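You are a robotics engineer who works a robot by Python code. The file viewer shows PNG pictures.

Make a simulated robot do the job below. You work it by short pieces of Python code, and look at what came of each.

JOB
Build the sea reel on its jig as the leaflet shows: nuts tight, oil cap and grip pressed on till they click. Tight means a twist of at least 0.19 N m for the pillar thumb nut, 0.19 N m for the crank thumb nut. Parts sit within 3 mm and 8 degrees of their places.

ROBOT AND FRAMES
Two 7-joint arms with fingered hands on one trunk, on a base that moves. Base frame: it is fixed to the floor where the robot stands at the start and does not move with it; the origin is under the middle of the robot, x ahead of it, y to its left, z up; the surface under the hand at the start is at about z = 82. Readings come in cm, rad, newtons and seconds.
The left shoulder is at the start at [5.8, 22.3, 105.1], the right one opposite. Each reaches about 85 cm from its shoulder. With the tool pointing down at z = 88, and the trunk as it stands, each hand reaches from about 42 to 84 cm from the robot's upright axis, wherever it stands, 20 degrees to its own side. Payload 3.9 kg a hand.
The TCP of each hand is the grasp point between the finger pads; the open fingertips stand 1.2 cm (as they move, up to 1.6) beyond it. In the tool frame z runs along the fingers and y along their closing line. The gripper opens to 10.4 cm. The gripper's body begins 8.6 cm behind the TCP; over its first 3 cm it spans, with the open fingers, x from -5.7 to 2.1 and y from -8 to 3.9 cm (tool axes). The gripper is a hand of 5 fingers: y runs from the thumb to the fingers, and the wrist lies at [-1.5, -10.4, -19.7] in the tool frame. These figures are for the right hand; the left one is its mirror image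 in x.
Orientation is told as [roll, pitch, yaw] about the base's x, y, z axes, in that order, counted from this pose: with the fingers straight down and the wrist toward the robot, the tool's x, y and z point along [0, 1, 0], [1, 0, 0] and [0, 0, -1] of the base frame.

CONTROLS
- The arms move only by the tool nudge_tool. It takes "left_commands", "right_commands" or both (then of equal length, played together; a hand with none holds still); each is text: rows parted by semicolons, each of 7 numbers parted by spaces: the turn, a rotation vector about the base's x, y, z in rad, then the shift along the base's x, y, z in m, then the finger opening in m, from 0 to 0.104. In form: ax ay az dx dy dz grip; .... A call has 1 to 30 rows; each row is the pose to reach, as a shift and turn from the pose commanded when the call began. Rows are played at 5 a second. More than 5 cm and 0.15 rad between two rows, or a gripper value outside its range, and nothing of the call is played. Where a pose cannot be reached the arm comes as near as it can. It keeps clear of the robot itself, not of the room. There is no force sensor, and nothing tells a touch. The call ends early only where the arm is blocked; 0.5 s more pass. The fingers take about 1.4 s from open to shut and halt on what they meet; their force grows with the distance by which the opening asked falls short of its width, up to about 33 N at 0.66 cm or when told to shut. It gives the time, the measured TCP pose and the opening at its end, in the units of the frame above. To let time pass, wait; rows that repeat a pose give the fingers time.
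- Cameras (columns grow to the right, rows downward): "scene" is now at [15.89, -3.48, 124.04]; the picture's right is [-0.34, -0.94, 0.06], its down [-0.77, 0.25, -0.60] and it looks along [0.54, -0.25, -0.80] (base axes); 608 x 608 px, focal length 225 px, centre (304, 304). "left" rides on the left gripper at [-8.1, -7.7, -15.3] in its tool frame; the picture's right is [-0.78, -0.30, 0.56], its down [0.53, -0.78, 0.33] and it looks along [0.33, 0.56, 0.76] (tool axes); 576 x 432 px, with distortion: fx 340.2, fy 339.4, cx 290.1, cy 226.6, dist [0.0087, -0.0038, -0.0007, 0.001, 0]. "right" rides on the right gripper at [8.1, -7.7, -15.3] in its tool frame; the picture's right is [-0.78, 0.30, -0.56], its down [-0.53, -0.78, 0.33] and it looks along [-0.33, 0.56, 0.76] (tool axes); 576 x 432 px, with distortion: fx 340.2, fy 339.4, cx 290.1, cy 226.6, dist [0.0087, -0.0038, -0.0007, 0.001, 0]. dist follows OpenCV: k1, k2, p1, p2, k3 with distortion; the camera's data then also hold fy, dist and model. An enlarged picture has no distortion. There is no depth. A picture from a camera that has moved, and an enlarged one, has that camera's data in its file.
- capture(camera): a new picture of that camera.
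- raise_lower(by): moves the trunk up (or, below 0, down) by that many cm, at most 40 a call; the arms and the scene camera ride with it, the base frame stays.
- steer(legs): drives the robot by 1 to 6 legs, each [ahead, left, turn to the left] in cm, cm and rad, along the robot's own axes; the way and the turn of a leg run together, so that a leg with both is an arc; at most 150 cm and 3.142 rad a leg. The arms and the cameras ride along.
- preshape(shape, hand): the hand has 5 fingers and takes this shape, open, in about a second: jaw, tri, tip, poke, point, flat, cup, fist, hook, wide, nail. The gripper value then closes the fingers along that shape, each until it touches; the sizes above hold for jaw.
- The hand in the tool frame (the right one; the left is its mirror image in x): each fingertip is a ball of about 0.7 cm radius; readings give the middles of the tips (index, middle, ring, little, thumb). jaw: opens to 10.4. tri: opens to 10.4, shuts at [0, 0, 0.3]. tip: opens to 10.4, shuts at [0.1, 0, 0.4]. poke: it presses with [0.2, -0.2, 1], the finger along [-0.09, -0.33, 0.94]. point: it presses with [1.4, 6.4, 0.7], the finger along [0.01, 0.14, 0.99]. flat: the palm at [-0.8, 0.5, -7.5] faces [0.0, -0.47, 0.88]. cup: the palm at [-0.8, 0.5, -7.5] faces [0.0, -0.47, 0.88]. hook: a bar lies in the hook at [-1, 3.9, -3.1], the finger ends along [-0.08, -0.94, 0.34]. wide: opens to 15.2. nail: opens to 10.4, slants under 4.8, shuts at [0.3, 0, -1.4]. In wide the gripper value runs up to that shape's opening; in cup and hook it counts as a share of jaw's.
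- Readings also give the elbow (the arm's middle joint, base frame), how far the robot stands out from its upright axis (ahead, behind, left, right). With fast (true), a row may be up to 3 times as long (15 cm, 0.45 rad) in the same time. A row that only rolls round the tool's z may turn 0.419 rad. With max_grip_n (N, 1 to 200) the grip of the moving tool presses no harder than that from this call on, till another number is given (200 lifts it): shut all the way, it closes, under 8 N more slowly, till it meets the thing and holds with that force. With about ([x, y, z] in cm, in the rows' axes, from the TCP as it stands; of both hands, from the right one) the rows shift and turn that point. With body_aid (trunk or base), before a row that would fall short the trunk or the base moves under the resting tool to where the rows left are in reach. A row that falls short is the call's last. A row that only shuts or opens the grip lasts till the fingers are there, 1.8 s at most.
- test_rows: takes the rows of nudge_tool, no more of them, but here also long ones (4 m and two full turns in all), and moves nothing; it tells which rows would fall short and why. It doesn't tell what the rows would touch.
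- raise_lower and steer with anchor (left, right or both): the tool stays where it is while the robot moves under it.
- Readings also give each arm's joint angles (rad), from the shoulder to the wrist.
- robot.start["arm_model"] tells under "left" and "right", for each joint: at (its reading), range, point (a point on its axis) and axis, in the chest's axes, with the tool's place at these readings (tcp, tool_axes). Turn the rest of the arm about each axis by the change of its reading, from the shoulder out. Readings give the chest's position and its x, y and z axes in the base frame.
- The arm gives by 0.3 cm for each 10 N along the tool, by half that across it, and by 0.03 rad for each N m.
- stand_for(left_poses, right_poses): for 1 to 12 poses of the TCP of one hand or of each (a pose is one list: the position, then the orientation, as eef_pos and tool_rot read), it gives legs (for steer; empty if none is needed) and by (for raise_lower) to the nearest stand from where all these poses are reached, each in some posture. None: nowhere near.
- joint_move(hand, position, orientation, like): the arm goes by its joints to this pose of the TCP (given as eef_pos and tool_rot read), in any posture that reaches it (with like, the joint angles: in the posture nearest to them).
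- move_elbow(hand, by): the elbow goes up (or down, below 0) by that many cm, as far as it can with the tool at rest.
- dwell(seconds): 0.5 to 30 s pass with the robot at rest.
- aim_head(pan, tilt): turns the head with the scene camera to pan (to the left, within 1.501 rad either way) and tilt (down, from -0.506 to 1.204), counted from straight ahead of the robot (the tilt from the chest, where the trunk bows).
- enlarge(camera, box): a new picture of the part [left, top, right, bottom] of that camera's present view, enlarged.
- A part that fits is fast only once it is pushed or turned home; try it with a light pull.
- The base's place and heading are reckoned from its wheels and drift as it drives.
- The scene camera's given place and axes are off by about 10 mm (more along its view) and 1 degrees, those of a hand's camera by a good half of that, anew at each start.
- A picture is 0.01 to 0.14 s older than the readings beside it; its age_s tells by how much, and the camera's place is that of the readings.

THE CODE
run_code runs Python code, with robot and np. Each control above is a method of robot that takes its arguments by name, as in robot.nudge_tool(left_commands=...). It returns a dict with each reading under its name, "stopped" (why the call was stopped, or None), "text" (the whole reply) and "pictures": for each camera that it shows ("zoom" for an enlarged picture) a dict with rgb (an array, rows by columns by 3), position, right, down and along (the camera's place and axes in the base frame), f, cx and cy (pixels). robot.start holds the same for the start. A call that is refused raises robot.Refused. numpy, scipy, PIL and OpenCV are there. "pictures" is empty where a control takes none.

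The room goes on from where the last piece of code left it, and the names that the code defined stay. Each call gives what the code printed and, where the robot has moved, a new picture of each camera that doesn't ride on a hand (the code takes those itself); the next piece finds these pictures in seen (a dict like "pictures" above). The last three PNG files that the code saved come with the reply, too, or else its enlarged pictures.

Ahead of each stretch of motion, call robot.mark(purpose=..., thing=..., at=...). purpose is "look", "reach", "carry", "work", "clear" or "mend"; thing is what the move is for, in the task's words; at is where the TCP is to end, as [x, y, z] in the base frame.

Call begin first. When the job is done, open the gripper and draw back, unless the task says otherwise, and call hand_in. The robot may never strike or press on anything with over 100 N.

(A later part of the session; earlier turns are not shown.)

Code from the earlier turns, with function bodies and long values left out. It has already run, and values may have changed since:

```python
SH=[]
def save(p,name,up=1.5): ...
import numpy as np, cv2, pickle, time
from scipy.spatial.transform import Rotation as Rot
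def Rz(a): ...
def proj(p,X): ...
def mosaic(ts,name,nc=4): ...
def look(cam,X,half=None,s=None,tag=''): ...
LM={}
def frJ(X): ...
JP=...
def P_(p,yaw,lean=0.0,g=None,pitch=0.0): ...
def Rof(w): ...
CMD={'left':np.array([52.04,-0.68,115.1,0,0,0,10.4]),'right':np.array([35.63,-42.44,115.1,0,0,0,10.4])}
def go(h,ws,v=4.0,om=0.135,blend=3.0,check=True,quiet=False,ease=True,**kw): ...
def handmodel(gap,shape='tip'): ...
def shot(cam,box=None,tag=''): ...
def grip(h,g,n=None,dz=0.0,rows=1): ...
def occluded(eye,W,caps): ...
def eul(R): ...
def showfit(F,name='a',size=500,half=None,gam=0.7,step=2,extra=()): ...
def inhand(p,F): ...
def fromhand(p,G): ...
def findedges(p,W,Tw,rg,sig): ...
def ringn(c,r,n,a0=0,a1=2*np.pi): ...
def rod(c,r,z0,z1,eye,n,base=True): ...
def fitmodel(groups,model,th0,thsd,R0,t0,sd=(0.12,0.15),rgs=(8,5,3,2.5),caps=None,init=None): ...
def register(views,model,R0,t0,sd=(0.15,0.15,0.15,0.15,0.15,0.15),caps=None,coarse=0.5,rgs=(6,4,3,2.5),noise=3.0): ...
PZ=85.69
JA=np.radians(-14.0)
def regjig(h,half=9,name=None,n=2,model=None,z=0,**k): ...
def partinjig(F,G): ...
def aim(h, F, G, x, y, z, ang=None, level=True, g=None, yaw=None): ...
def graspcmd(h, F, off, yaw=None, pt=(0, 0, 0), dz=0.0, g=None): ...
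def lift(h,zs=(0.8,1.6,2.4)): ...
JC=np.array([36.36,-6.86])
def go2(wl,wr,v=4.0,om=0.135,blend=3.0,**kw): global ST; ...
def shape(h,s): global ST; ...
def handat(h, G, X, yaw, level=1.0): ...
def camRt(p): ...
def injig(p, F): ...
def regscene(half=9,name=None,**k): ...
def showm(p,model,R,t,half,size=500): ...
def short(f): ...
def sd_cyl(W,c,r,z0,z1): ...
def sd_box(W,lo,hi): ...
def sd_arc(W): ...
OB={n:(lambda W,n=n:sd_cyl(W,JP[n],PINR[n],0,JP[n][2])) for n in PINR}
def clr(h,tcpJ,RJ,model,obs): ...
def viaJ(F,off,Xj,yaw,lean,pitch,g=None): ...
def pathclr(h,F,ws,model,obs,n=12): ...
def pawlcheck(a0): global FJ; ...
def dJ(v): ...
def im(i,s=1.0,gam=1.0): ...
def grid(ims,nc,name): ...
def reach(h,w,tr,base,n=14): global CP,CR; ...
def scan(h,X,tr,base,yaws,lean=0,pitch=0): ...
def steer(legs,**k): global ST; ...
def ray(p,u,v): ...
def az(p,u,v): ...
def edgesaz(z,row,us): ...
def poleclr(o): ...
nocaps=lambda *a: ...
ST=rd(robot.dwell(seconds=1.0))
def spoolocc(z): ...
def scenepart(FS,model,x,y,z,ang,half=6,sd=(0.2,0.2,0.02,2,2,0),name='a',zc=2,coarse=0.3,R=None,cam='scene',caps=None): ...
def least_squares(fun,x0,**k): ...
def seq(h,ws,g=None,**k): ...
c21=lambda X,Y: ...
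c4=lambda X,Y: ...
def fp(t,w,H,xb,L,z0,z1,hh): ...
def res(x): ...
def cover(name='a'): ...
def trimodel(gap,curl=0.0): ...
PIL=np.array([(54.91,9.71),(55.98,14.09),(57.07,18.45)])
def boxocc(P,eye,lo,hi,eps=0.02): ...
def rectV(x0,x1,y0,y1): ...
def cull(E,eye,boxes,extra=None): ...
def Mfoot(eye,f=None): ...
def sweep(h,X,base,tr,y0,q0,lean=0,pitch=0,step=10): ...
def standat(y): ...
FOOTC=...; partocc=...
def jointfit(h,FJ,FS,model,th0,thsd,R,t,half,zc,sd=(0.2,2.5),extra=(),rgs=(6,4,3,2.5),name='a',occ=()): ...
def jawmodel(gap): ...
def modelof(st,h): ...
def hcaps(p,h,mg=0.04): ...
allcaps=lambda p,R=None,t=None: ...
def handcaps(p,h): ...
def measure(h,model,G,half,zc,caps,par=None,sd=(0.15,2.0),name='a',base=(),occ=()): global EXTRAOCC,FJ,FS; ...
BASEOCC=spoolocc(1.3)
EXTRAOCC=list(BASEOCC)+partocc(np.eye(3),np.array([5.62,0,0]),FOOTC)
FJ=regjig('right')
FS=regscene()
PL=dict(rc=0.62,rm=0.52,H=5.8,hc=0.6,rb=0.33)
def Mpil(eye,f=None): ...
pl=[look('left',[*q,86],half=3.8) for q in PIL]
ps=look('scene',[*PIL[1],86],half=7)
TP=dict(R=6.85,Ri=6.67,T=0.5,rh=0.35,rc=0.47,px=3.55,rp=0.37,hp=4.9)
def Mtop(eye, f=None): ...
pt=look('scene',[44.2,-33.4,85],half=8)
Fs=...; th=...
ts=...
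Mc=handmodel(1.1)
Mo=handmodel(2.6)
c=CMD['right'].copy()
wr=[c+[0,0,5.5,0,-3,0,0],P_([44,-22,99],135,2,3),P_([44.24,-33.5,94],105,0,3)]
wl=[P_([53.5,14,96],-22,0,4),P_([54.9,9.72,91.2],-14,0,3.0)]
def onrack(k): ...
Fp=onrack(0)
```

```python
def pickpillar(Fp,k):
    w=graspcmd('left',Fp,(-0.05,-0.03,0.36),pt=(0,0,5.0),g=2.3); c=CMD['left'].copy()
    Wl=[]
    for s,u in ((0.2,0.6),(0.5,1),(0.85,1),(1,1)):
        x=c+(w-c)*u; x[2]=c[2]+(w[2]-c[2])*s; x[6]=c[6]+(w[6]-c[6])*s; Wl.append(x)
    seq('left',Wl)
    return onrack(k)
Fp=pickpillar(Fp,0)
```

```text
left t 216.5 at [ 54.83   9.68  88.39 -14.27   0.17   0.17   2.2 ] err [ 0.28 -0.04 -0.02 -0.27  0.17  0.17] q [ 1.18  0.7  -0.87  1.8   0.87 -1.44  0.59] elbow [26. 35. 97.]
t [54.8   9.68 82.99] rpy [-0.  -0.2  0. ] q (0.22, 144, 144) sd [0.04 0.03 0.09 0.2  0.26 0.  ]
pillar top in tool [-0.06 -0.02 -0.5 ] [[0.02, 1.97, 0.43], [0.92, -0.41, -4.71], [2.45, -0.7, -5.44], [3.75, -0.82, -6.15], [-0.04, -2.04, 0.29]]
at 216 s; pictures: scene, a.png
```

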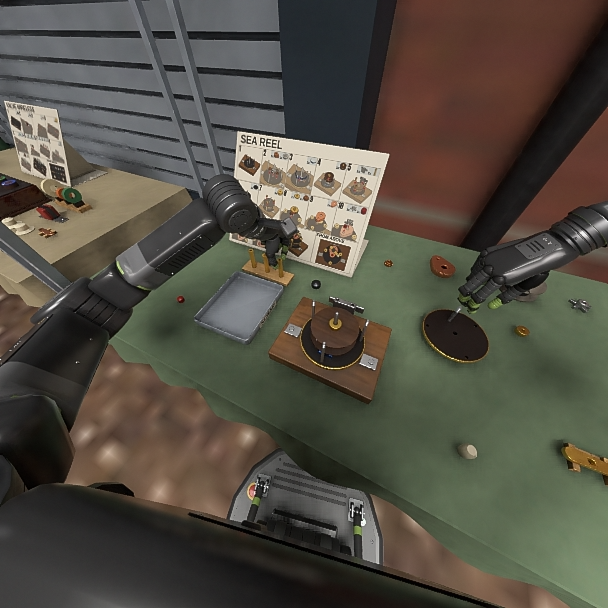

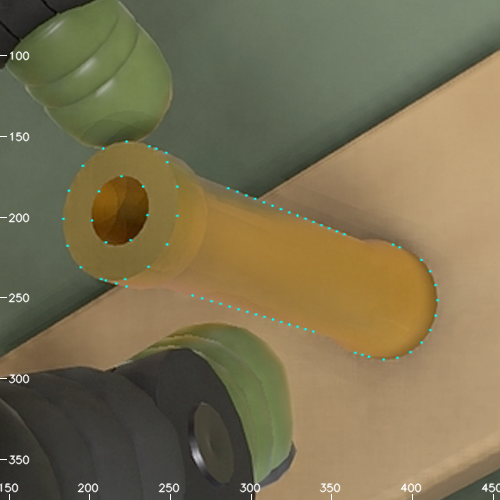

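```python
G=inhand(Fp['views'][0],Fp)
grip('left',0,8)
robot.mark(purpose='carry',thing='first pillar',at=[float(x) for x in CMD['left'][:3]+[0,0,5]])
lift('left',(0.6,1.5,2.6,3.8,5.0))
def heldp(h,model,G,half,zc,sd=(0.15,0.15,0.15,4,4,0),name='a',coarse=0.3):
    b=shot(h); SH.pop(); R,t=fromhand(b,G); p=look(h,t+R@[0,0,zc],half=half)
    F=register(p,model,R,t,sd,caps=lambda p,R,t:handcaps(p,h),coarse=coarse,rgs=(14,8,5,3,2.5)); F['ts']=showfit(F,name); G2=inhand(p,F)
    print('in hand',G2[1].round(2),'turned',np.degrees(Rot.from_matrix(G2[0]@G[0].T).as_rotvec()).round(1))
    return G2
Gp=heldp('left',Mpil,G,3.8,3.3)
save(look('scene',[*PIL[0],88],half=7),'c',1.2)
```

```text
left t 217.8 at [ 54.84   9.66  88.39 -14.27   0.17   0.06   1.09] err [ 0.29 -0.06 -0.02 -0.27  0.17  0.06] q [ 1.18  0.7  -0.87  1.8   0.87 -1.44  0.59] elbow [26. 34. 97.]
   tips [[-0.09, 1.08, 0.37], [0.88, -0.41, -5.09], [2.49, -0.75, -5.87], [3.59, -0.81, -6.53], [0.02, -1.25, 0.22]] chest [-1.19, -7.95, 109.07]
left t 219.2 at [ 54.83   9.62  93.37 -14.32   0.     0.     1.08] err [ 0.28 -0.1  -0.04 -0.32  0.    0.  ] q [ 1.27  0.68 -0.83  1.79  0.93 -1.55  0.58] elbow [27. 34. 99.]
   tips [[-0.09, 1.08, 0.37], [0.81, -0.2, -5.78], [2.46, -0.43, -6.49], [3.76, -0.65, -6.99], [0.02, -1.25, 0.22]] chest [-1.21, -7.96, 109.07]
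t [54.63  9.61 88.04] rpy [ 0.5  0.6 -0.1] q (0.23, 111, 111) sd [0.04 0.03 0.1  0.23 0.35 0.  ]
in hand [-0.07 -0.17  5.3 ] turned [1.  0.4 0. ]
at 219 s; pictures: scene, a.png, c.png
```

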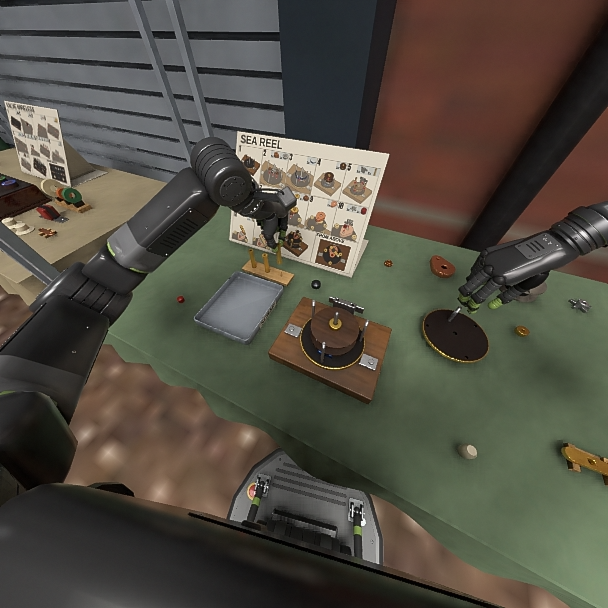

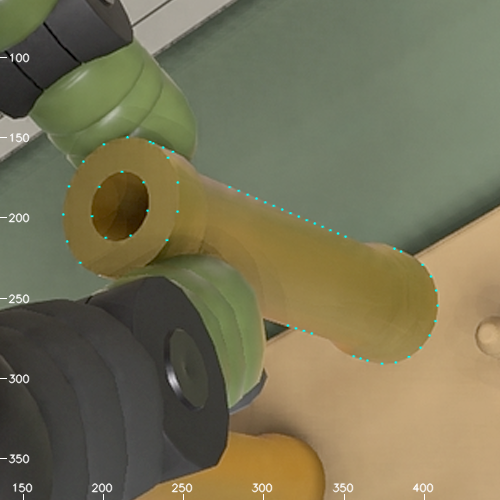

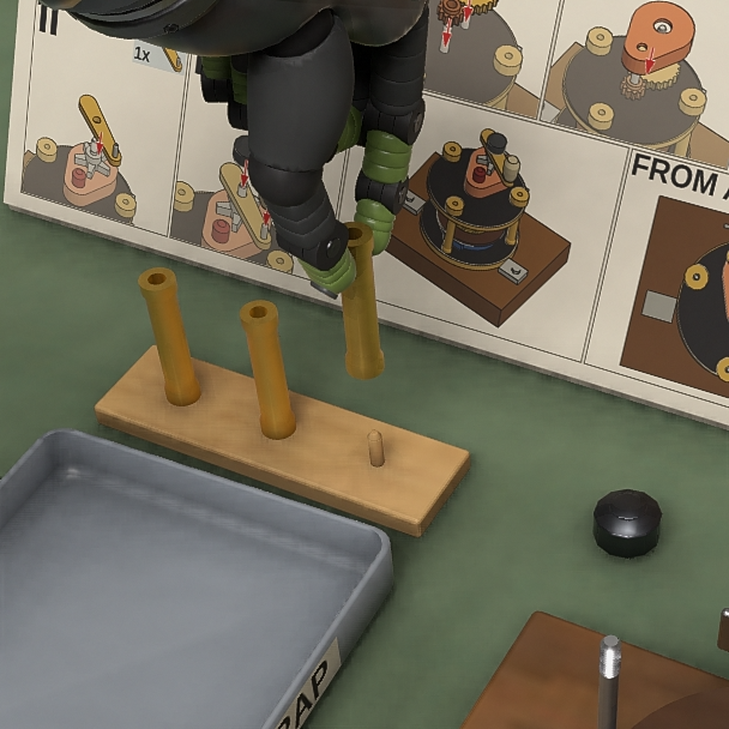

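```python
def multifit(h,Fs,model,R,t,half,zc,sd=(0.15,2.0,2.0),rgs=(8,5,3,2.5),name='a',occ=(),size=500):
    """Fs: {cam: jig fit}; pose of the part in the jig frame from all these cameras (h first)"""
    cams=[h]+[c for c in Fs if c!=h] if h in Fs else list(Fs)
    vs=[injig(look(c,Fs[c]['R']@(t+R@[0,0,zc])+Fs[c]['t'],half=half),Fs[c]) for c in cams]
    sc=np.r_[np.ones(3)*sd[0],[np.radians(sd[1])]*2,np.radians(max(sd[2],1e-3))]; x=np.zeros(6)
    pose=lambda x:(Rot.from_rotvec(x[3:6]).as_matrix()@R,t+x[:3])
    for rg in rgs:
        data=[]
        for p in vs:
            Rr,tt=pose(x); tc=camRt(p)[1]; E=model((tc-tt)@Rr); P=np.concatenate([e[0] for e in E]); T=np.concatenate([e[1] for e in E]); Wp=P@Rr.T+tt
            oc=occluded(tc,Wp,handcaps(p,'left')+handcaps(p,'right')+[(np.array(a,float),np.array(b,float),r) for a,b,r in occ]); uv=proj(p,Wp); H_,Wd=p['rgb'].shape[:2]
            ok=np.where(~oc&(uv[:,0]>4)&(uv[:,0]<Wd-5)&(uv[:,1]>4)&(uv[:,1]<H_-5))[0]
            if len(ok)>=5: data.append((p,P[ok])+tuple(findedges(p,Wp[ok],(T@Rr.T)[ok],rg,max(0.9,rg/4))))
        def res(x,raw=False):
            Rr,tt=pose(x); r=[]
            for p,P,q,n,wt in data:
                e=((proj(p,P@Rr.T+tt)-q)*n).sum(1)
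                r.append(e[wt>0.3] if raw else wt*np.sign(e)*np.sqrt(2*(np.sqrt(1+(e/0.7)**2)-1))*0.35)
            return r if raw else np.concatenate(r+[x/sc])
        r=least_squares(res,x,x_scale=sc,max_nfev=12); x=r.x
    Rr,tt=pose(x); S=np.sqrt(np.diag(np.linalg.inv(r.jac.T@r.jac)))
    F=dict(R=Rr,t=tt,views=[d[0] for d in data],pts=[d[1]@Rr.T+tt for d in data],q=[(d[0]['cam'],round(float(np.median(np.abs(e))),2),len(e)) for d,e in zip(data,res(x,True))],sd=S*[1,1,1,57.3,57.3,57.3],x=x)
    F['ts']=showfit(F,name,size)
    return (inhand(vs[0],F) if h in ('left','right') else None),F
def measure(h,model,G,half,zc,caps,sd=(0.12,2.0,2.0),name='a',cams=('scene',),pre=True,occ=None):
    global FJ,FS,FO,EXTRAOCC
    if pre: G=heldp(h,model,G,half,zc,sd=(0.15,0.15,0.1,4,4,sd[2]),name=None)
    b=shot(h); SH.pop(); R,t=fromhand(b,G); Rj=Rz(-JA)@R; tj=Rz(-JA)@(t-np.r_[JC,PZ])
    EXTRAOCC=list(BASEOCC)+partocc(Rj,tj,caps)
    FJ=regjig(h); Fs={h:FJ}
    for c in cams:
        if c=='scene': FS=Fs[c]=regscene()
        else: FO=Fs[c]=regjig(c)
    Rj,tj=partinjig(FJ,G); print('hand only: part in jig',tj.round(2),eul(Rj).round(1))
    G2,F=multifit(h,Fs,model,Rj,tj,half,zc,sd=sd,name=name,occ=BASEOCC if occ is None else occ)
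    print('   in hand',G2[1].round(2),'shift',(G2[1]-G[1]).round(2),'turned',np.degrees(Rot.from_matrix(G2[0]@G[0].T).as_rotvec()).round(1))
    return G2,F
BASEOCC=spoolocc(1.3)+partocc(np.eye(3),np.array([5.62,0,0]),FOOTC)
PILC=[((0,0,0.3),(0,0,5.5),0.72)]
X=frJ([*JP['stR'][:2],PZ+7.9]); w=handat('left',Gp,X,-2); print(w)
ws=[P_([50,2,100.5],-10,0),w+[2.5,2,1.8,0,0,0,0],w]
robot.mark(purpose='carry',thing='first pillar',at=[float(x) for x in w[:3]])
go('left',ws,v=3.2,blend=3)
save(shot('right'),'b',1.5)
Gp,F=measure('left',Mpil,Gp,3.8,3.0,PILC,sd=(0.12,2,0),cams=('scene','right'))
```

```text
[ 37.079 -12.561  98.891  -1.998  -0.329  -0.727     nan]
left t 222.6 at [ 37.24 -12.64  98.84  -2.29  -0.46  -0.74   0.97] err [ 0.16 -0.08 -0.05 -0.29 -0.13 -0.02] q [ 1.96  0.2  -1.48  2.06  1.23 -1.72  1.79] elbow [ 34.  19. 118.]
   tips [[-0.09, 1.08, 0.37], [0.78, -0.35, -5.56], [2.51, -0.49, -6.34], [3.73, -0.62, -6.8], [-0.03, -1.4, 0.33]] chest [-1.39, -7.92, 109.49]
t [ 37.13 -12.78  93.55] rpy [ 0.2  0.5 12. ] q (0.24, 114, 114) sd [0.03 0.03 0.08 0.25 0.28 0.  ]
in hand [-0.13 -0.27  5.3 ] turned [ 0.5  0.1 -0. ]
t [36.43 -6.79 85.57] rpy [ -0.1  -0.1 -14. ] q (0.25, 320, 360) sd [0.01 0.01 0.03 0.11 0.09 0.05]
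t [36.5  -6.81 85.68] rpy [ -0.  -0. -14.] q (0.25, 658, 666) sd [0.02 0.01 0.04 0.08 0.14 0.06]
t [36.33 -6.72 85.77] rpy [  0.1  -0.1 -13.9] q (0.29, 510, 514) sd [0.01 0.04 0.03 0.1  0.08 0.05]
hand only: part in jig [ 2.14 -5.66  7.97] [ 0.3  0.5 26. ]
t [ 2.19 -5.59  7.84] rpy [ 0.1  0.8 26. ] q [('left', 0.48, 111), ('scene', 0.49, 63), ('right', 0.47, 137)] sd [0.01 0.01 0.01 0.12 0.1  0.  ]
   in hand [-0.08 -0.21  5.43] shift [0.05 0.06 0.13] turned [ 0.2 -0.3 -0. ]
at 223 s; pictures: scene, b.png, a.png
```

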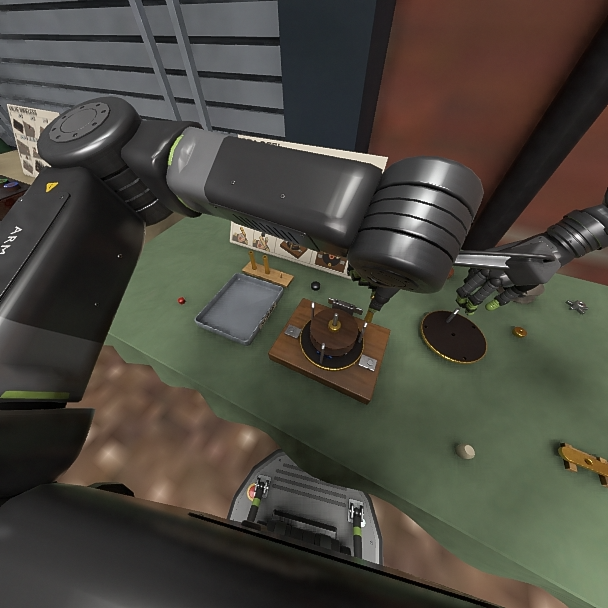

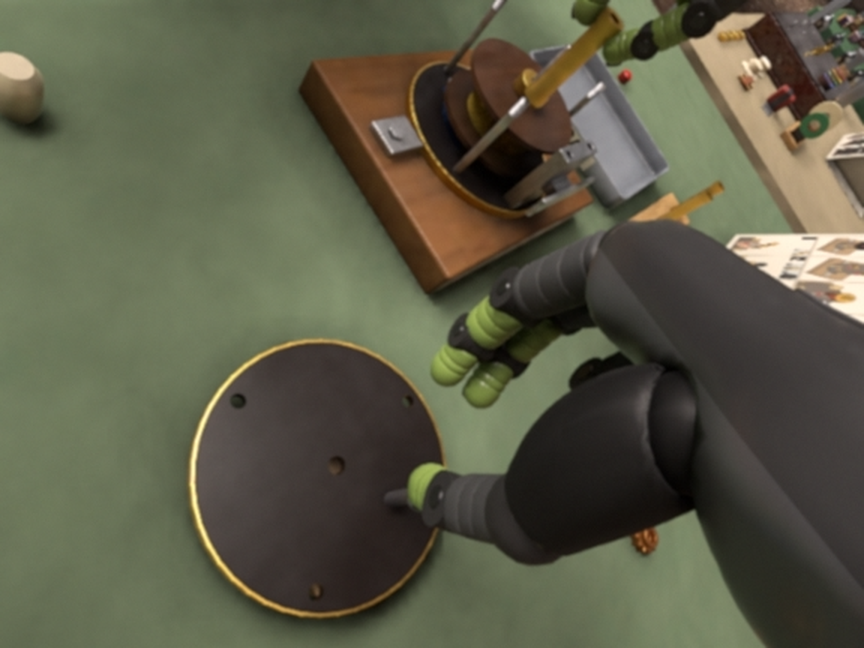

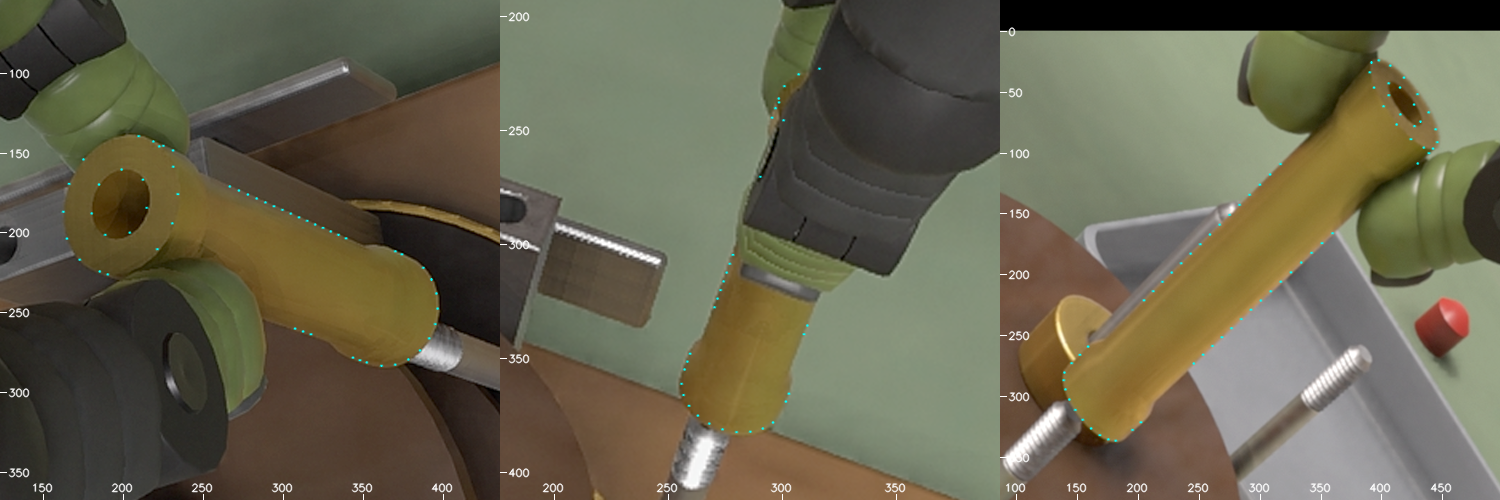

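```python
sx,sy=JP['stR'][:2]
seq('left',[aim('left',FJ,Gp,sx,sy,z) for z in (7.7,7.45,7.2,6.9,6.4)])
Gp,F=measure('left',Mpil,Gp,3.8,3.0,PILC,sd=(0.12,2,0),cams=('scene','right'))
```

```text
left t 223.9 at [ 37.06 -12.58  97.52  -2.18  -0.29  -1.49   0.97] err [ 0.22 -0.17  0.07 -0.18 -0.09  0.02] q [ 1.94  0.2  -1.51  2.09  1.19 -1.72  1.82] elbow [ 34.  19. 117.]
t [ 36.93 -12.69  92.11] rpy [-0.1  0.1 12. ] q (0.26, 115, 115) sd [0.03 0.03 0.08 0.25 0.28 0.  ]
in hand [-0.12 -0.24  5.38] turned [ 0.  -0.1 -0. ]
t [36.34 -6.84 85.55] rpy [ -0.1  -0.1 -14. ] q (0.24, 298, 329) sd [0.01 0.01 0.03 0.1  0.11 0.05]
t [36.51 -6.81 85.67] rpy [ -0.   -0.  -14.1] q (0.24, 652, 660) sd [0.02 0.01 0.04 0.08 0.14 0.06]
t [36.33 -6.71 85.76] rpy [  0.1  -0.1 -13.8] q (0.3, 489, 492) sd [0.01 0.04 0.03 0.1  0.08 0.05]
hand only: part in jig [ 2.   -5.54  6.54] [ 0.   0.1 26. ]
t [ 2.03 -5.51  6.47] rpy [-0.1  0.3 26. ] q [('left', 0.3, 110), ('scene', 0.28, 73), ('right', 0.47, 134)] sd [0.01 0.01 0.01 0.12 0.1  0.  ]
   in hand [-0.09 -0.21  5.46] shift [0.03 0.04 0.08] turned [ 0.1 -0.2 -0. ]
at 224 s; pictures: scene, a.png
```

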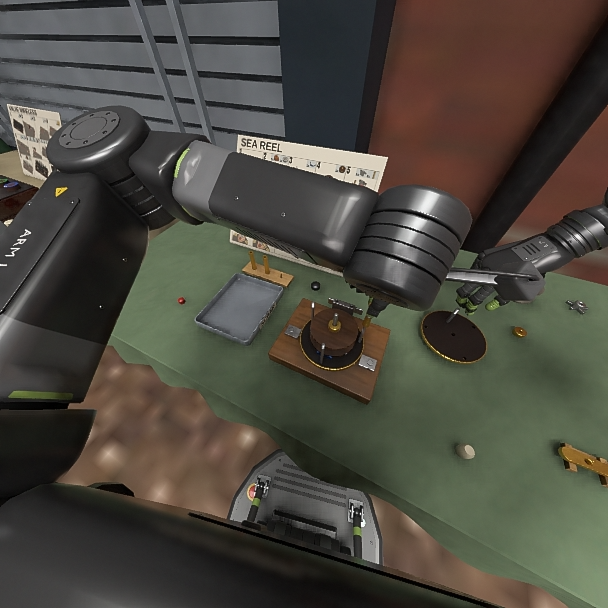

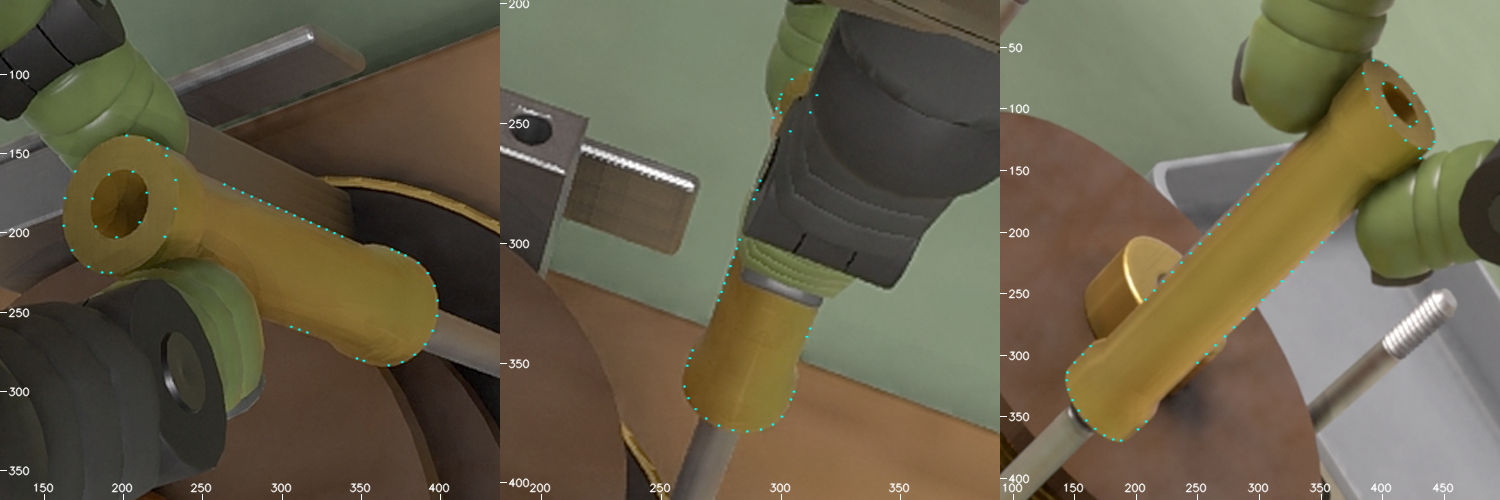

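```python
seq('left',[aim('left',FJ,Gp,sx,sy,z) for z in (5.8,4.6,3.3,2.1,1.1,0.5,0.1)])
Gp,F=measure('left',Mpil,Gp,3.8,3.0,PILC,sd=(0.12,2,0),cams=('right',))
if F['t'][2]<0.45 and abs(F['t'][0]-sx)+abs(F['t'][1]-sy)<0.3:
    robot.mark(purpose='clear',thing='first pillar',at=[float(x) for x in CMD['left'][:3]+[0,0,5]])
    grip('left',2.5,200)
    c=CMD['left'].copy()
    robot.mark(purpose='reach',thing='second pillar',at=[*PIL[1],91.2])
    go('left',[c+[0,0,5.5,0,0,0,0],P_([48,3,96.5],-30,0),P_([PIL[1][0]-0.3,PIL[1][1],91.2],-45,0,3.0)],v=3.4,blend=2.5)
    Fp=onrack(1)
    BASEOCC+=partocc(np.eye(3),np.array([sx,sy,0]),PILC)
    save(look('scene',frJ([0,0,PZ+4]),half=8),'c',1.2)
```

```text
left t 225.6 at [ 37.05 -12.49  91.2   -2.29   0.    -1.83   0.98] err [ 0.25 -0.09  0.11 -0.29  0.02 -0.06] q [ 1.85  0.18 -1.64  2.13  1.04 -1.68  1.9 ] elbow [ 35.  18. 114.]
t [ 37.   -12.52  85.7 ] rpy [-0.1 -0.1 12. ] q (0.25, 113, 113) sd [0.04 0.03 0.08 0.24 0.28 0.  ]
in hand [-0.14 -0.25  5.41] turned [ 0.1 -0.  -0. ]
t [36.36 -6.76 85.5 ] rpy [ -0.   -0.  -13.9] q (0.26, 158, 165) sd [0.02 0.02 0.04 0.12 0.14 0.07]
t [36.34 -6.74 85.8 ] rpy [  0.1  -0.1 -13.7] q (0.26, 354, 359) sd [0.01 0.06 0.05 0.1  0.09 0.07]
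hand only: part in jig [ 2.   -5.44  0.19] [-0.1 -0.1 25.9]
t [ 2.01 -5.44  0.13] rpy [-0.3  0.2 25.9] q [('left', 0.49, 111), ('right', 0.74, 134)] sd [0.01 0.01 0.01 0.14 0.1  0.  ]
   in hand [-0.14 -0.24  5.47] shift [-0.    0.    0.06] turned [ 0.2 -0.3 -0. ]
left t 227.1 at [ 37.05 -12.48  91.25  -2.29   0.    -1.83   2.47] err [ 0.25 -0.08  0.16 -0.29  0.02 -0.06] q [ 1.85  0.18 -1.64  2.13  1.04 -1.68  1.9 ] elbow [ 35.  18. 114.]
   tips [[-0.01, 2.03, 0.38], [0.76, -0.47, -4.87], [2.54, -0.64, -5.63], [3.52, -0.74, -6.18], [-0.04, -2.02, 0.34]] chest [-1.38, -7.97, 109.36]
left t 230.2 at [ 55.98  14.13  91.24 -44.98  -0.11  -0.23   2.89] err [ 0.3   0.04  0.04  0.02 -0.11 -0.23] q [ 1.65  0.91 -1.46  1.56  1.64 -1.01 -0.17] elbow [ 24.  39. 109.]
   tips [[-0.01, 2.16, 0.4], [0.87, -0.44, -4.66], [2.54, -0.64, -5.63], [3.52, -0.74, -6.18], [0.04, -2.17, 0.24]] chest [-1.35, -7.71, 109.63]
t [55.93 14.05 83.03] rpy [-0.1 -0.1  0. ] q (0.25, 144, 144) sd [0.05 0.01 0.09 0.15 0.26 0.  ]
pillar top in tool [-0.06  0.05  2.33] [[-0.01, 2.16, 0.4], [0.87, -0.44, -4.66], [2.54, -0.64, -5.63], [3.52, -0.74, -6.18], [0.04, -2.17, 0.24]]
at 230 s; pictures: scene, a.png, c.png
```

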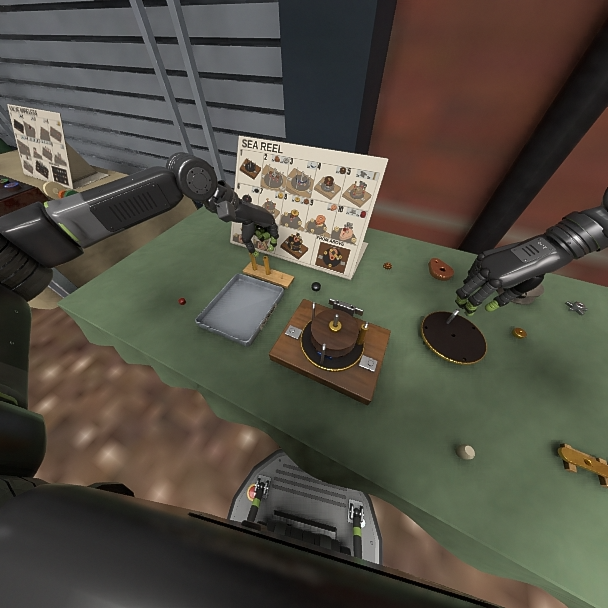

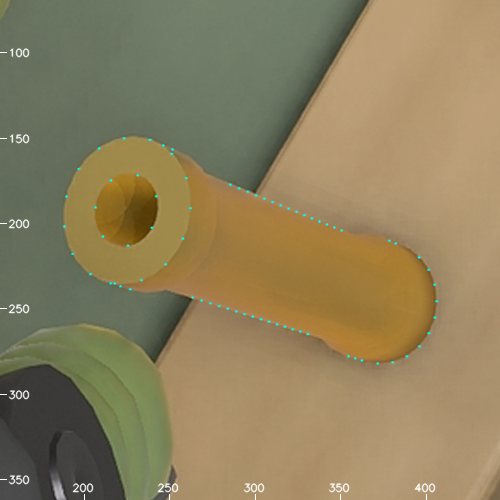

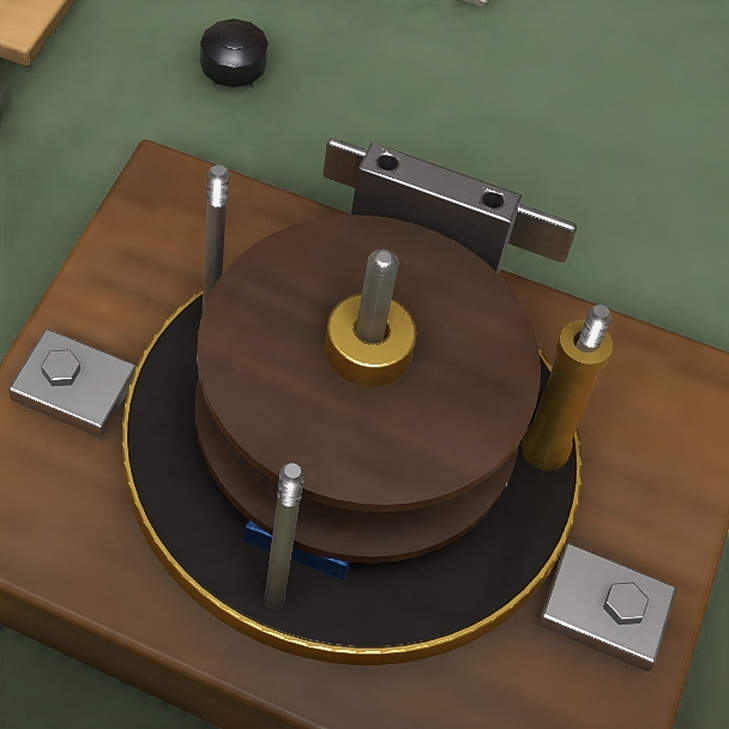

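```python
def grabpillar(Fp,k,stud,yaw,nm,via):
    global Gp,F
    Fp=pickpillar(Fp,k); G=inhand(Fp['views'][0],Fp); top=G[0]@[0,0,5.8]+G[1]
    if abs(top[0]+0.04)>0.13 or abs(top[1])>0.25: print('off centre'); return
    grip('left',0,8)
    X=frJ([*JP[stud][:2],PZ+7.9]); robot.mark(purpose='carry',thing=nm,at=[float(x) for x in X+[0,0,5.4]])
    lift('left',(0.6,1.5,2.6))
    Gp=heldp('left',Mpil,G,3.8,3.3)
    if np.linalg.norm(Gp[1]-G[1])>0.5: print('shifted'); return
    w=handat('left',Gp,X,yaw); w[:2]-=[0.18,-0.08]
    go('left',[CMD['left']+[-0.3,-0.3,3,0,0,0,0]]+via(w)+[w],v=3.2,blend=3)
    Gp,F=measure('left',Mpil,Gp,3.8,3.0,PILC,sd=(0.12,2,0),cams=('scene','right'))
grabpillar(Fp,1,'stF',-104,'second pillar',lambda w:[P_([42,7,100],-75,0),w+[1.5,3,1.6,4,0,0,0]])
```

```text
left t 231.5 at [ 55.97  14.17  88.47 -45.15  -0.11  -0.11   1.98] err [ 0.24  0.16  0.04 -0.15 -0.11 -0.11] q [ 1.6   0.91 -1.46  1.56  1.62 -0.96 -0.18] elbow [ 24.  39. 108.]
t [55.88 14.12 83.  ] rpy [ 0.1 -0.1 -0. ] q (0.23, 129, 131) sd [0.05 0.01 0.09 0.15 0.28 0.  ]
pillar top in tool [-0.01 -0.02 -0.38] [[0.06, 1.78, 0.38], [0.87, -0.44, -4.66], [2.45, -0.69, -5.48], [3.52, -0.74, -6.18], [0.01, -1.89, 0.23]]
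left t 232.8 at [ 55.97  14.17  88.49 -45.15  -0.11  -0.11   0.86] err [ 0.24  0.16  0.06 -0.15 -0.11 -0.11] q [ 1.6   0.91 -1.46  1.56  1.62 -0.96 -0.17] elbow [ 24.  39. 108.]
   tips [[-0.08, 1.09, 0.42], [0.9, -0.44, -5.19], [2.54, -0.75, -6.04], [3.62, -0.76, -6.55], [-0.01, -1.18, 0.29]] chest [-1.34, -7.71, 109.63]
left t 234.4 at [ 55.94  14.06  91.12 -45.15  -0.11  -0.11   0.79] err [ 0.21  0.05  0.09 -0.15 -0.11 -0.11] q [ 1.65  0.91 -1.47  1.56  1.65 -1.   -0.16] elbow [ 24.  39. 109.]
   tips [[-0.08, 1.09, 0.42], [0.95, -0.27, -5.91], [2.45, -0.49, -6.5], [3.69, -0.59, -6.99], [-0.01, -1.18, 0.29]] chest [-1.35, -7.71, 109.67]
t [55.83 14.11 85.63] rpy [ 0.3  0.2 -0. ] q (0.23, 109, 109) sd [0.05 0.01 0.1  0.18 0.38 0.  ]
in hand [-0.01 -0.14  5.41] turned [ 0.4 -0.  -0. ]
left t 238.1 at [  30.79   -5.53   99.04 -104.05   -0.34   -0.86    0.93] err [ 0.25 -0.06  0.04 -0.05 -0.15 -0.38] q [ 1.76  0.68 -1.33  2.09  2.02 -1.18 -0.4 ] elbow [ 29.  34. 112.]
   tips [[-0.08, 1.09, 0.42], [0.95, -0.27, -5.91], [2.45, -0.49, -6.5], [3.69, -0.59, -6.99], [-0.15, -1.19, 0.19]] chest [-1.47, -7.98, 109.61]
t [30.71 -5.3  93.58] rpy [  0.6   1.  -58.9] q (0.24, 104, 104) sd [0.02 0.04 0.08 0.34 0.22 0.  ]
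in hand [-0.03 -0.25  5.4 ] turned [ 1.5 -0.1 -0. ]
t [36.4  -6.87 85.59] rpy [ -0.1  -0.  -13.9] q (0.26, 444, 448) sd [0.01 0.01 0.02 0.1  0.1  0.06]
t [36.52 -6.8  85.66] rpy [ -0.   -0.  -14.1] q (0.25, 482, 484) sd [0.02 0.01 0.04 0.08 0.14 0.07]
t [36.34 -6.77 85.82] rpy [  0.1  -0.1 -13.7] q (0.27, 407, 413) sd [0.01 0.05 0.04 0.1  0.08 0.06]
hand only: part in jig [-5.9   0.16  7.99] [  0.7   1.  -45. ]
t [-5.86  0.11  7.87] rpy [  0.7   1.3 -45. ] q [('left', 0.25, 100), ('scene', 0.27, 118)] sd [0.01 0.01 0.02 0.13 0.13 0.  ]
   in hand [ 0.01 -0.2   5.53] shift [0.04 0.05 0.13] turned [ 0.3 -0.2 -0. ]
at 238 s; pictures: scene, a.png
```

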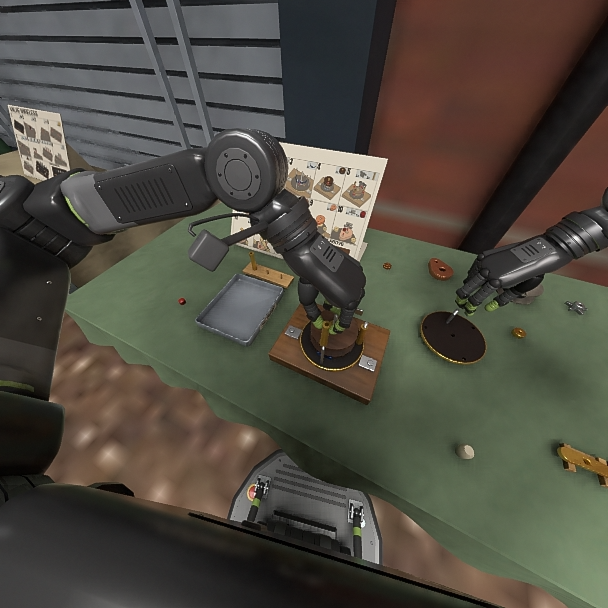

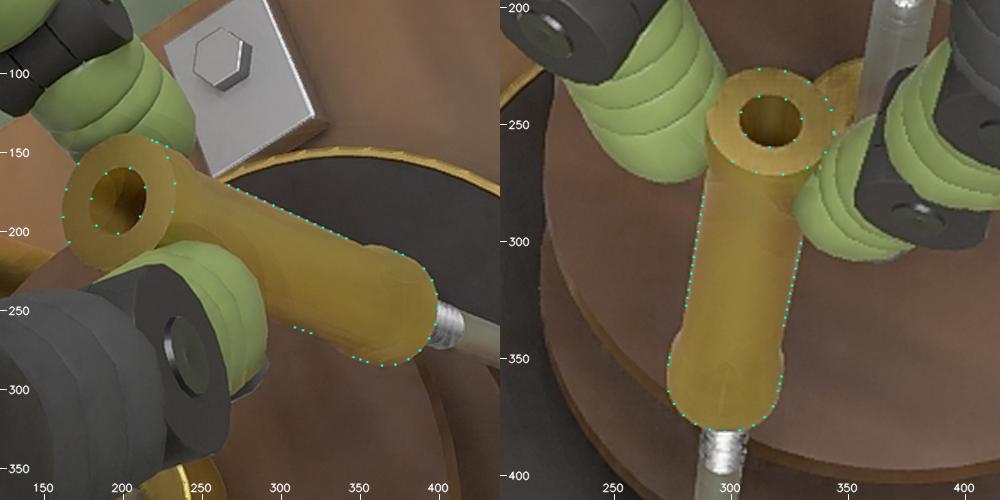

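```python
def setpillar(stud):
    global Gp,F
    sx,sy=JP[stud][:2]
    wend=aim('left',FJ,Gp,sx,sy,0.1); obs={k:v for k,v in OB.items() if k!=stud}
    print('clearance',pathclr('left',FJ,[wend],handmodel(1.0),obs),pathclr('left',FJ,[wend],handmodel(2.5),{'spin':OB['spin']}))
    seq('left',[aim('left',FJ,Gp,sx,sy,z) for z in (7.7,7.45,7.2,6.9,6.4)])
    Gp,F=measure('left',Mpil,Gp,3.8,3.0,PILC,sd=(0.12,2,0),cams=('scene',))
    if F['t'][2]>6.75 or np.hypot(F['t'][0]-sx,F['t'][1]-sy)>0.15: print('NOT ON'); return False
    seq('left',[aim('left',FJ,Gp,sx,sy,z) for z in (5.8,4.6,3.3,2.1,1.1,0.5,0.1)])
    Gp,F=measure('left',Mpil,Gp,3.8,3.0,PILC,sd=(0.12,2,0),cams=('scene',))
    return F['t'][2]<0.45 and np.hypot(F['t'][0]-sx,F['t'][1]-sy)<0.2
ok=setpillar('stF'); print(ok)
```

```text
clearance [(0.64, 'spool:3', np.float64(1.0))] [(1.13, 'spin:13', np.float64(1.0))]
left t 239.5 at [  30.95   -5.46   97.6  -104.05    0.06   -2.06    0.93] err [ 0.4  -0.02  0.07 -0.04 -0.18 -0.12] q [ 1.72  0.7  -1.34  2.11  1.98 -1.14 -0.42] elbow [ 29.  34. 110.]
t [30.82 -5.48 91.97] rpy [ -0.4   0.  -58.9] q (0.25, 102, 102) sd [0.02 0.04 0.08 0.35 0.22 0.  ]
in hand [-0.03 -0.17  5.49] turned [-0.5 -0.3 -0. ]
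t [36.47 -6.99 85.57] rpy [ -0.   -0.  -13.9] q (0.25, 372, 380) sd [0.01 0.01 0.02 0.1  0.11 0.06]
t [36.52 -6.81 85.67] rpy [ -0.  -0. -14.] q (0.25, 459, 467) sd [0.02 0.01 0.04 0.09 0.14 0.07]
hand only: part in jig [-5.85  0.11  6.4 ] [ -0.4   0.  -45. ]
t [-5.84  0.09  6.36] rpy [ -0.4   0.1 -45. ] q [('left', 0.26, 101), ('scene', 0.28, 121)] sd [0.01 0.01 0.02 0.13 0.13 0.  ]
   in hand [-0.02 -0.15  5.53] shift [0.01 0.02 0.04] turned [ 0.  -0.1 -0. ]
left t 241.1 at [  30.68   -5.64   91.44 -104.05    0.4    -1.72    0.94] err [ 0.17 -0.09  0.17 -0.03 -0.19  0.04] q [ 1.63  0.71 -1.44  2.15  1.84 -1.04 -0.44] elbow [ 29.  34. 108.]
t [30.74 -5.55 85.75] rpy [  0.4   0.3 -58.9] q (0.27, 102, 103) sd [0.03 0.04 0.09 0.35 0.22 0.  ]
in hand [-0.02 -0.22  5.51] turned [0.4 0.1 0. ]
t [36.41 -6.93 85.66] rpy [ -0.    0.  -13.9] q (0.24, 109, 110) sd [0.01 0.02 0.05 0.13 0.14 0.12]
t [36.5  -6.81 85.67] rpy [  0.  -0. -14.] q (0.25, 340, 347) sd [0.02 0.01 0.05 0.13 0.14 0.09]
hand only: part in jig [-5.84 -0.03  0.09] [  0.4   0.3 -45. ]
t [-5.85 -0.02  0.12] rpy [  0.4   0.2 -45. ] q [('left', 0.25, 101), ('scene', 0.26, 108)] sd [0.01 0.01 0.02 0.14 0.13 0.  ]
   in hand [-0.03 -0.23  5.48] shift [-0.01 -0.01 -0.03] turned [-0.1  0.   0. ]
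True
at 241 s; pictures: scene, a.png
```

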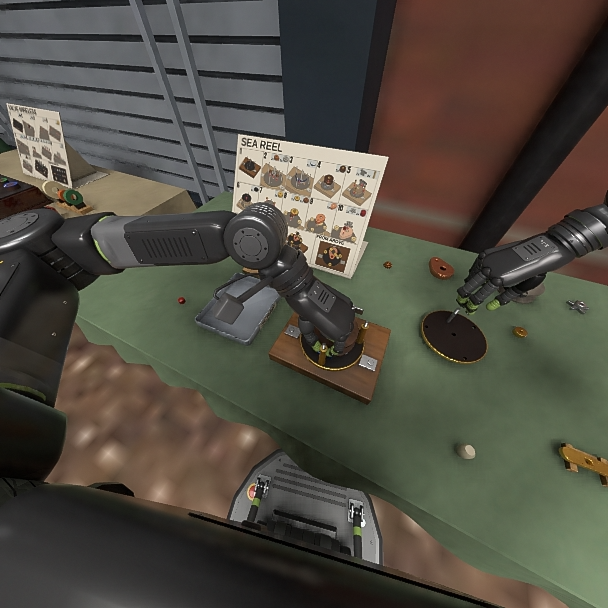

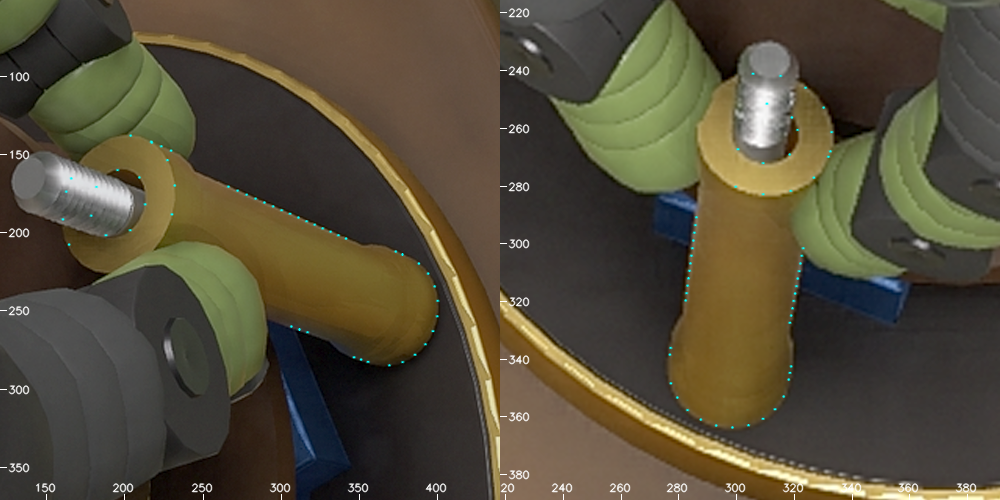

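```python
robot.mark(purpose='clear',thing='second pillar',at=[float(x) for x in CMD['left'][:3]+[0,0,5]])
grip('left',2.5,200)
c=CMD['left'].copy()
robot.mark(purpose='reach',thing='third pillar',at=[*PIL[2],91.2])
go('left',[c+[0,0,5.8,0,0,0,0],P_([44,8,96.5],-65,0),P_([PIL[2][0]-0.3,PIL[2][1]-0.05,91.2],-34,0,3.0)],v=3.4,blend=2.5)
BASEOCC+=partocc(np.eye(3),np.array([*JP['stF'][:2],0]),PILC)
Fp=onrack(2)
grabpillar(Fp,2,'stL',-34,'third pillar',lambda w:[P_([49,10,99.5],-34,0),w+[2,2.5,1.5,0,0,0,0]])
```

```text
left t 242.8 at [  30.71   -5.66   91.47 -104.05    0.4    -1.72    2.44] err [ 0.2  -0.11  0.2  -0.03 -0.19  0.04] q [ 1.63  0.71 -1.44  2.15  1.84 -1.04 -0.44] elbow [ 29.  34. 108.]
   tips [[-0.04, 2.0, 0.43], [0.8, -0.4, -4.75], [2.46, -0.5, -5.7], [3.67, -0.81, -6.28], [0.01, -2.0, 0.3]] chest [-1.28, -7.83, 109.5]
left t 246.6 at [ 57.14  18.3   91.28 -34.03  -0.34   0.     3.14] err [ 0.37 -0.1   0.08 -0.03 -0.34  0.  ] q [ 1.69  0.97 -1.5   1.55  1.58 -0.99 -0.02] elbow [ 23.  41. 109.]
   tips [[0.0, 2.2, 0.4], [0.8, -0.4, -4.75], [2.52, -0.68, -5.57], [3.71, -0.89, -6.14], [0.03, -2.27, 0.28]] chest [-1.29, -7.69, 109.37]
t [57.12 18.28 83.05] rpy [-0.1 -0.1  0. ] q (0.23, 144, 144) sd [0.05 0.01 0.1  0.16 0.25 0.  ]
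pillar top in tool [0.03 0.01 2.32] [[0.0, 2.2, 0.4], [0.8, -0.4, -4.75], [2.52, -0.68, -5.57], [3.71, -0.89, -6.14], [0.03, -2.27, 0.28]]
left t 247.8 at [ 57.14  18.41  88.38 -34.03  -0.34   0.11   1.95] err [ 0.3  -0.02 -0.06 -0.03 -0.34  0.11] q [ 1.63  0.97 -1.51  1.55  1.56 -0.94 -0.02] elbow [ 22.  40. 108.]
t [57.04 18.46 82.98] rpy [-0.  -0.2  0. ] q (0.24, 128, 128) sd [0.05 0.01 0.09 0.16 0.28 0.  ]
pillar top in tool [ 0.   -0.12 -0.45] [[-0.03, 1.82, 0.4], [0.84, -0.39, -4.68], [2.49, -0.72, -5.65], [3.64, -0.77, -6.17], [0.03, -1.92, 0.37]]
left t 249.1 at [ 57.14  18.4   88.39 -34.15  -0.34  -0.11   0.67] err [ 0.3  -0.03 -0.05 -0.15 -0.34 -0.11] q [ 1.63  0.97 -1.51  1.55  1.56 -0.94 -0.02] elbow [ 22.  40. 108.]
   tips [[-0.04, 1.12, 0.43], [0.92, -0.27, -5.19], [2.46, -0.7, -6.04], [3.58, -0.74, -6.56], [0.08, -1.25, 0.28]] chest [-1.29, -7.69, 109.37]
left t 250.2 at [ 57.    18.47  91.2  -34.09  -0.17  -0.06   0.65] err [ 0.16  0.04  0.16 -0.09 -0.17 -0.06] q [ 1.67  0.97 -1.48  1.54  1.57 -1.   -0.02] elbow [ 23.  41. 109.]
   tips [[-0.04, 1.12, 0.43], [0.86, -0.23, -5.78], [2.49, -0.43, -6.47], [3.72, -0.58, -6.97], [-0.02, -1.2, 0.24]] chest [-1.3, -7.7, 109.36]
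t [56.92 18.53 85.78] rpy [ 1.4  0.8 -0. ] q (0.23, 109, 109) sd [0.05 0.02 0.1  0.17 0.38 0.  ]
in hand [ 0.02 -0.17  5.32] turned [ 1.8  0.5 -0. ]
left t 252.9 at [ 39.77  -2.16  98.83 -33.98  -0.92  -1.09   0.65] err [ 0.27 -0.24 -0.08  0.01 -0.07  0.4 ] q [ 1.91  0.75 -1.48  2.21  1.33 -1.24  0.96] elbow [ 27.  35. 115.]
   tips [[-0.04, 1.12, 0.43], [0.86, -0.23, -5.78], [2.44, -0.38, -6.6], [3.72, -0.58, -6.97], [-0.02, -1.2, 0.24]] chest [-1.3, -7.85, 109.57]
t [39.69 -2.08 93.54] rpy [0.6 0.2 0.1] q (0.2, 111, 111) sd [0.04 0.01 0.08 0.17 0.32 0.  ]
in hand [ 0.04 -0.19  5.31] turned [0.2 0.4 0. ]
t [36.36 -6.82 85.59] rpy [ -0.   0. -14.] q (0.26, 545, 586) sd [0.   0.   0.02 0.06 0.12 0.05]
t [36.49 -6.8  85.64] rpy [ -0.  -0. -14.] q (0.24, 481, 491) sd [0.02 0.01 0.04 0.09 0.14 0.08]
t [36.31 -6.76 85.78] rpy [  0.1  -0.1 -13.8] q (0.26, 306, 313) sd [0.01 0.06 0.05 0.12 0.09 0.07]
hand only: part in jig [2.08 5.4  7.94] [ 0.6  0.2 14.1]
t [2.16 5.43 7.81] rpy [ 0.6  0.6 14.1] q [('left', 0.45, 105), ('scene', 0.24, 116), ('right', 0.22, 132)] sd [0.01 0.01 0.   0.11 0.11 0.  ]
   in hand [ 0.1  -0.13  5.44] shift [0.06 0.06 0.14] turned [ 0.3 -0.2 -0. ]
at 253 s; pictures: scene, a.png
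```

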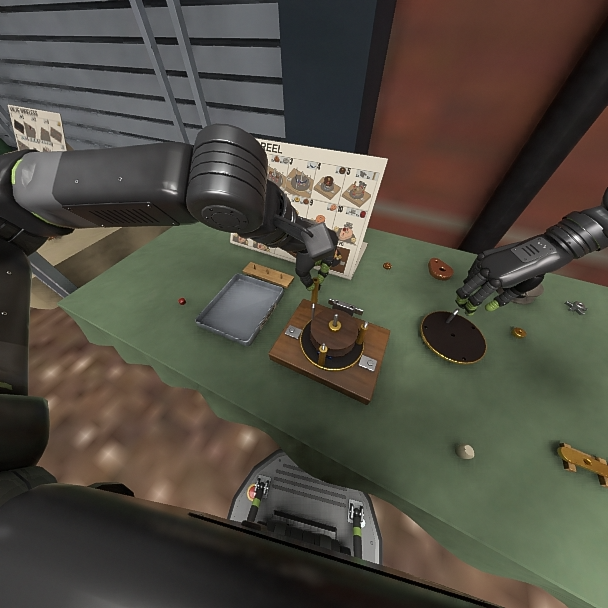

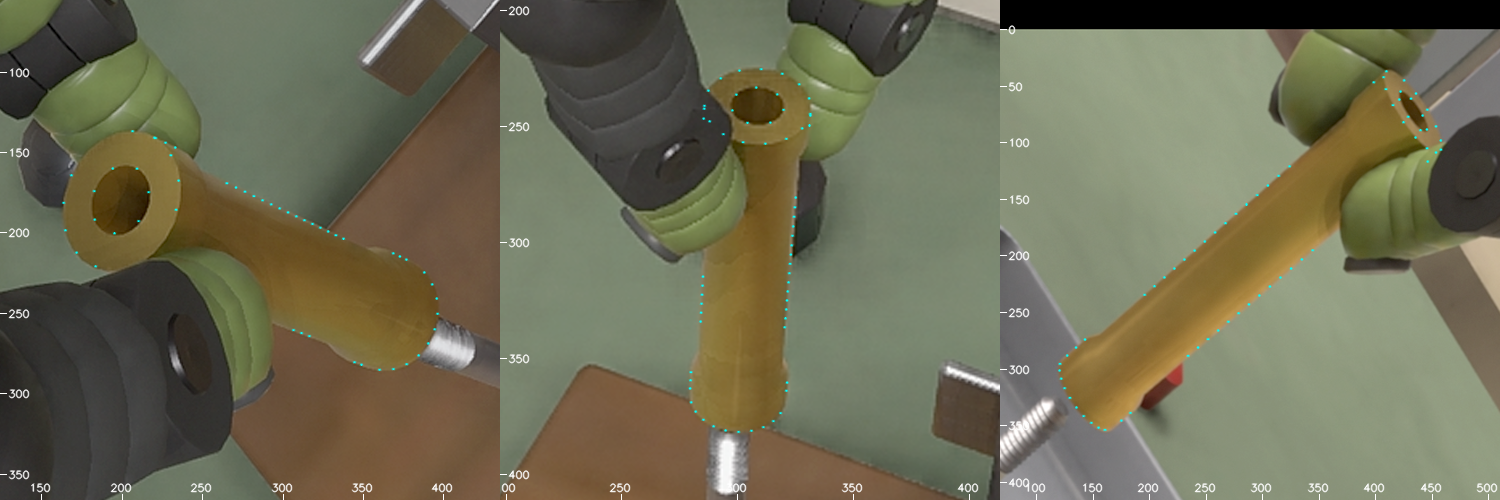

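```python
ok=setpillar('stL'); print(ok)
```

```text
clearance [(0.6, 'spool:3', np.float64(1.0))] [(4.93, 'spin:3', np.float64(0.55))]
left t 254.3 at [ 39.63  -2.08  97.62 -34.03  -0.92  -2.18   0.65] err [ 0.34 -0.29  0.11 -0.05  0.09  0.09] q [ 1.88  0.77 -1.49  2.25  1.26 -1.22  0.99] elbow [ 27.  36. 114.]
t [39.59 -2.09 92.12] rpy [-0.3 -0.2  0.1] q (0.26, 107, 107) sd [0.04 0.01 0.08 0.18 0.34 0.  ]
in hand [ 0.06 -0.15  5.41] turned [-0.1 -0.2 -0. ]
t [36.42 -6.93 85.66] rpy [  0.   0. -14.] q (0.25, 512, 555) sd [0.   0.   0.02 0.07 0.12 0.05]
t [36.51 -6.81 85.67] rpy [ -0.  -0. -14.] q (0.24, 476, 486) sd [0.02 0.01 0.04 0.09 0.14 0.08]
hand only: part in jig [1.91 5.46 6.46] [-0.3 -0.2 14. ]
t [1.88 5.45 6.53] rpy [-0.2 -0.3 14. ] q [('left', 0.24, 110), ('scene', 0.25, 116)] sd [0.03 0.01 0.05 0.12 0.19 0.  ]
   in hand [ 0.03 -0.18  5.34] shift [-0.03 -0.02 -0.07] turned [-0.1  0.1  0. ]
left t 256.1 at [ 39.76  -1.96  91.19 -34.03  -1.03  -2.01   0.65] err [ 0.32 -0.15  0.11 -0.05 -0.05 -0.14] q [ 1.74  0.77 -1.57  2.27  1.06 -1.16  1.03] elbow [ 27.  36. 110.]
t [39.7  -2.06 85.8 ] rpy [-0.1 -0.4 -0. ] q (0.26, 82, 109) sd [0.05 0.02 0.08 0.25 0.45 0.  ]
in hand [ 0.   -0.18  5.34] turned [-0.2  0.2  0. ]
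t [36.42 -6.89 85.62] rpy [ -0.    0.  -14.1] q (0.27, 424, 453) sd [0.   0.   0.01 0.07 0.13 0.05]
t [36.52 -6.81 85.66] rpy [ -0.  -0. -14.] q (0.24, 417, 427) sd [0.02 0.01 0.04 0.09 0.14 0.08]
hand only: part in jig [2.   5.49 0.18] [-0.  -0.4 14. ]
t [2.   5.49 0.2 ] rpy [-0.  -0.5 14. ] q [('left', 0.26, 81), ('scene', 0.5, 41)] sd [0.04 0.02 0.07 0.21 0.31 0.  ]
   in hand [ 0.   -0.19  5.32] shift [ 0.   -0.   -0.02] turned [-0.1  0.1  0. ]
True
at 256 s; pictures: scene, a.png
```

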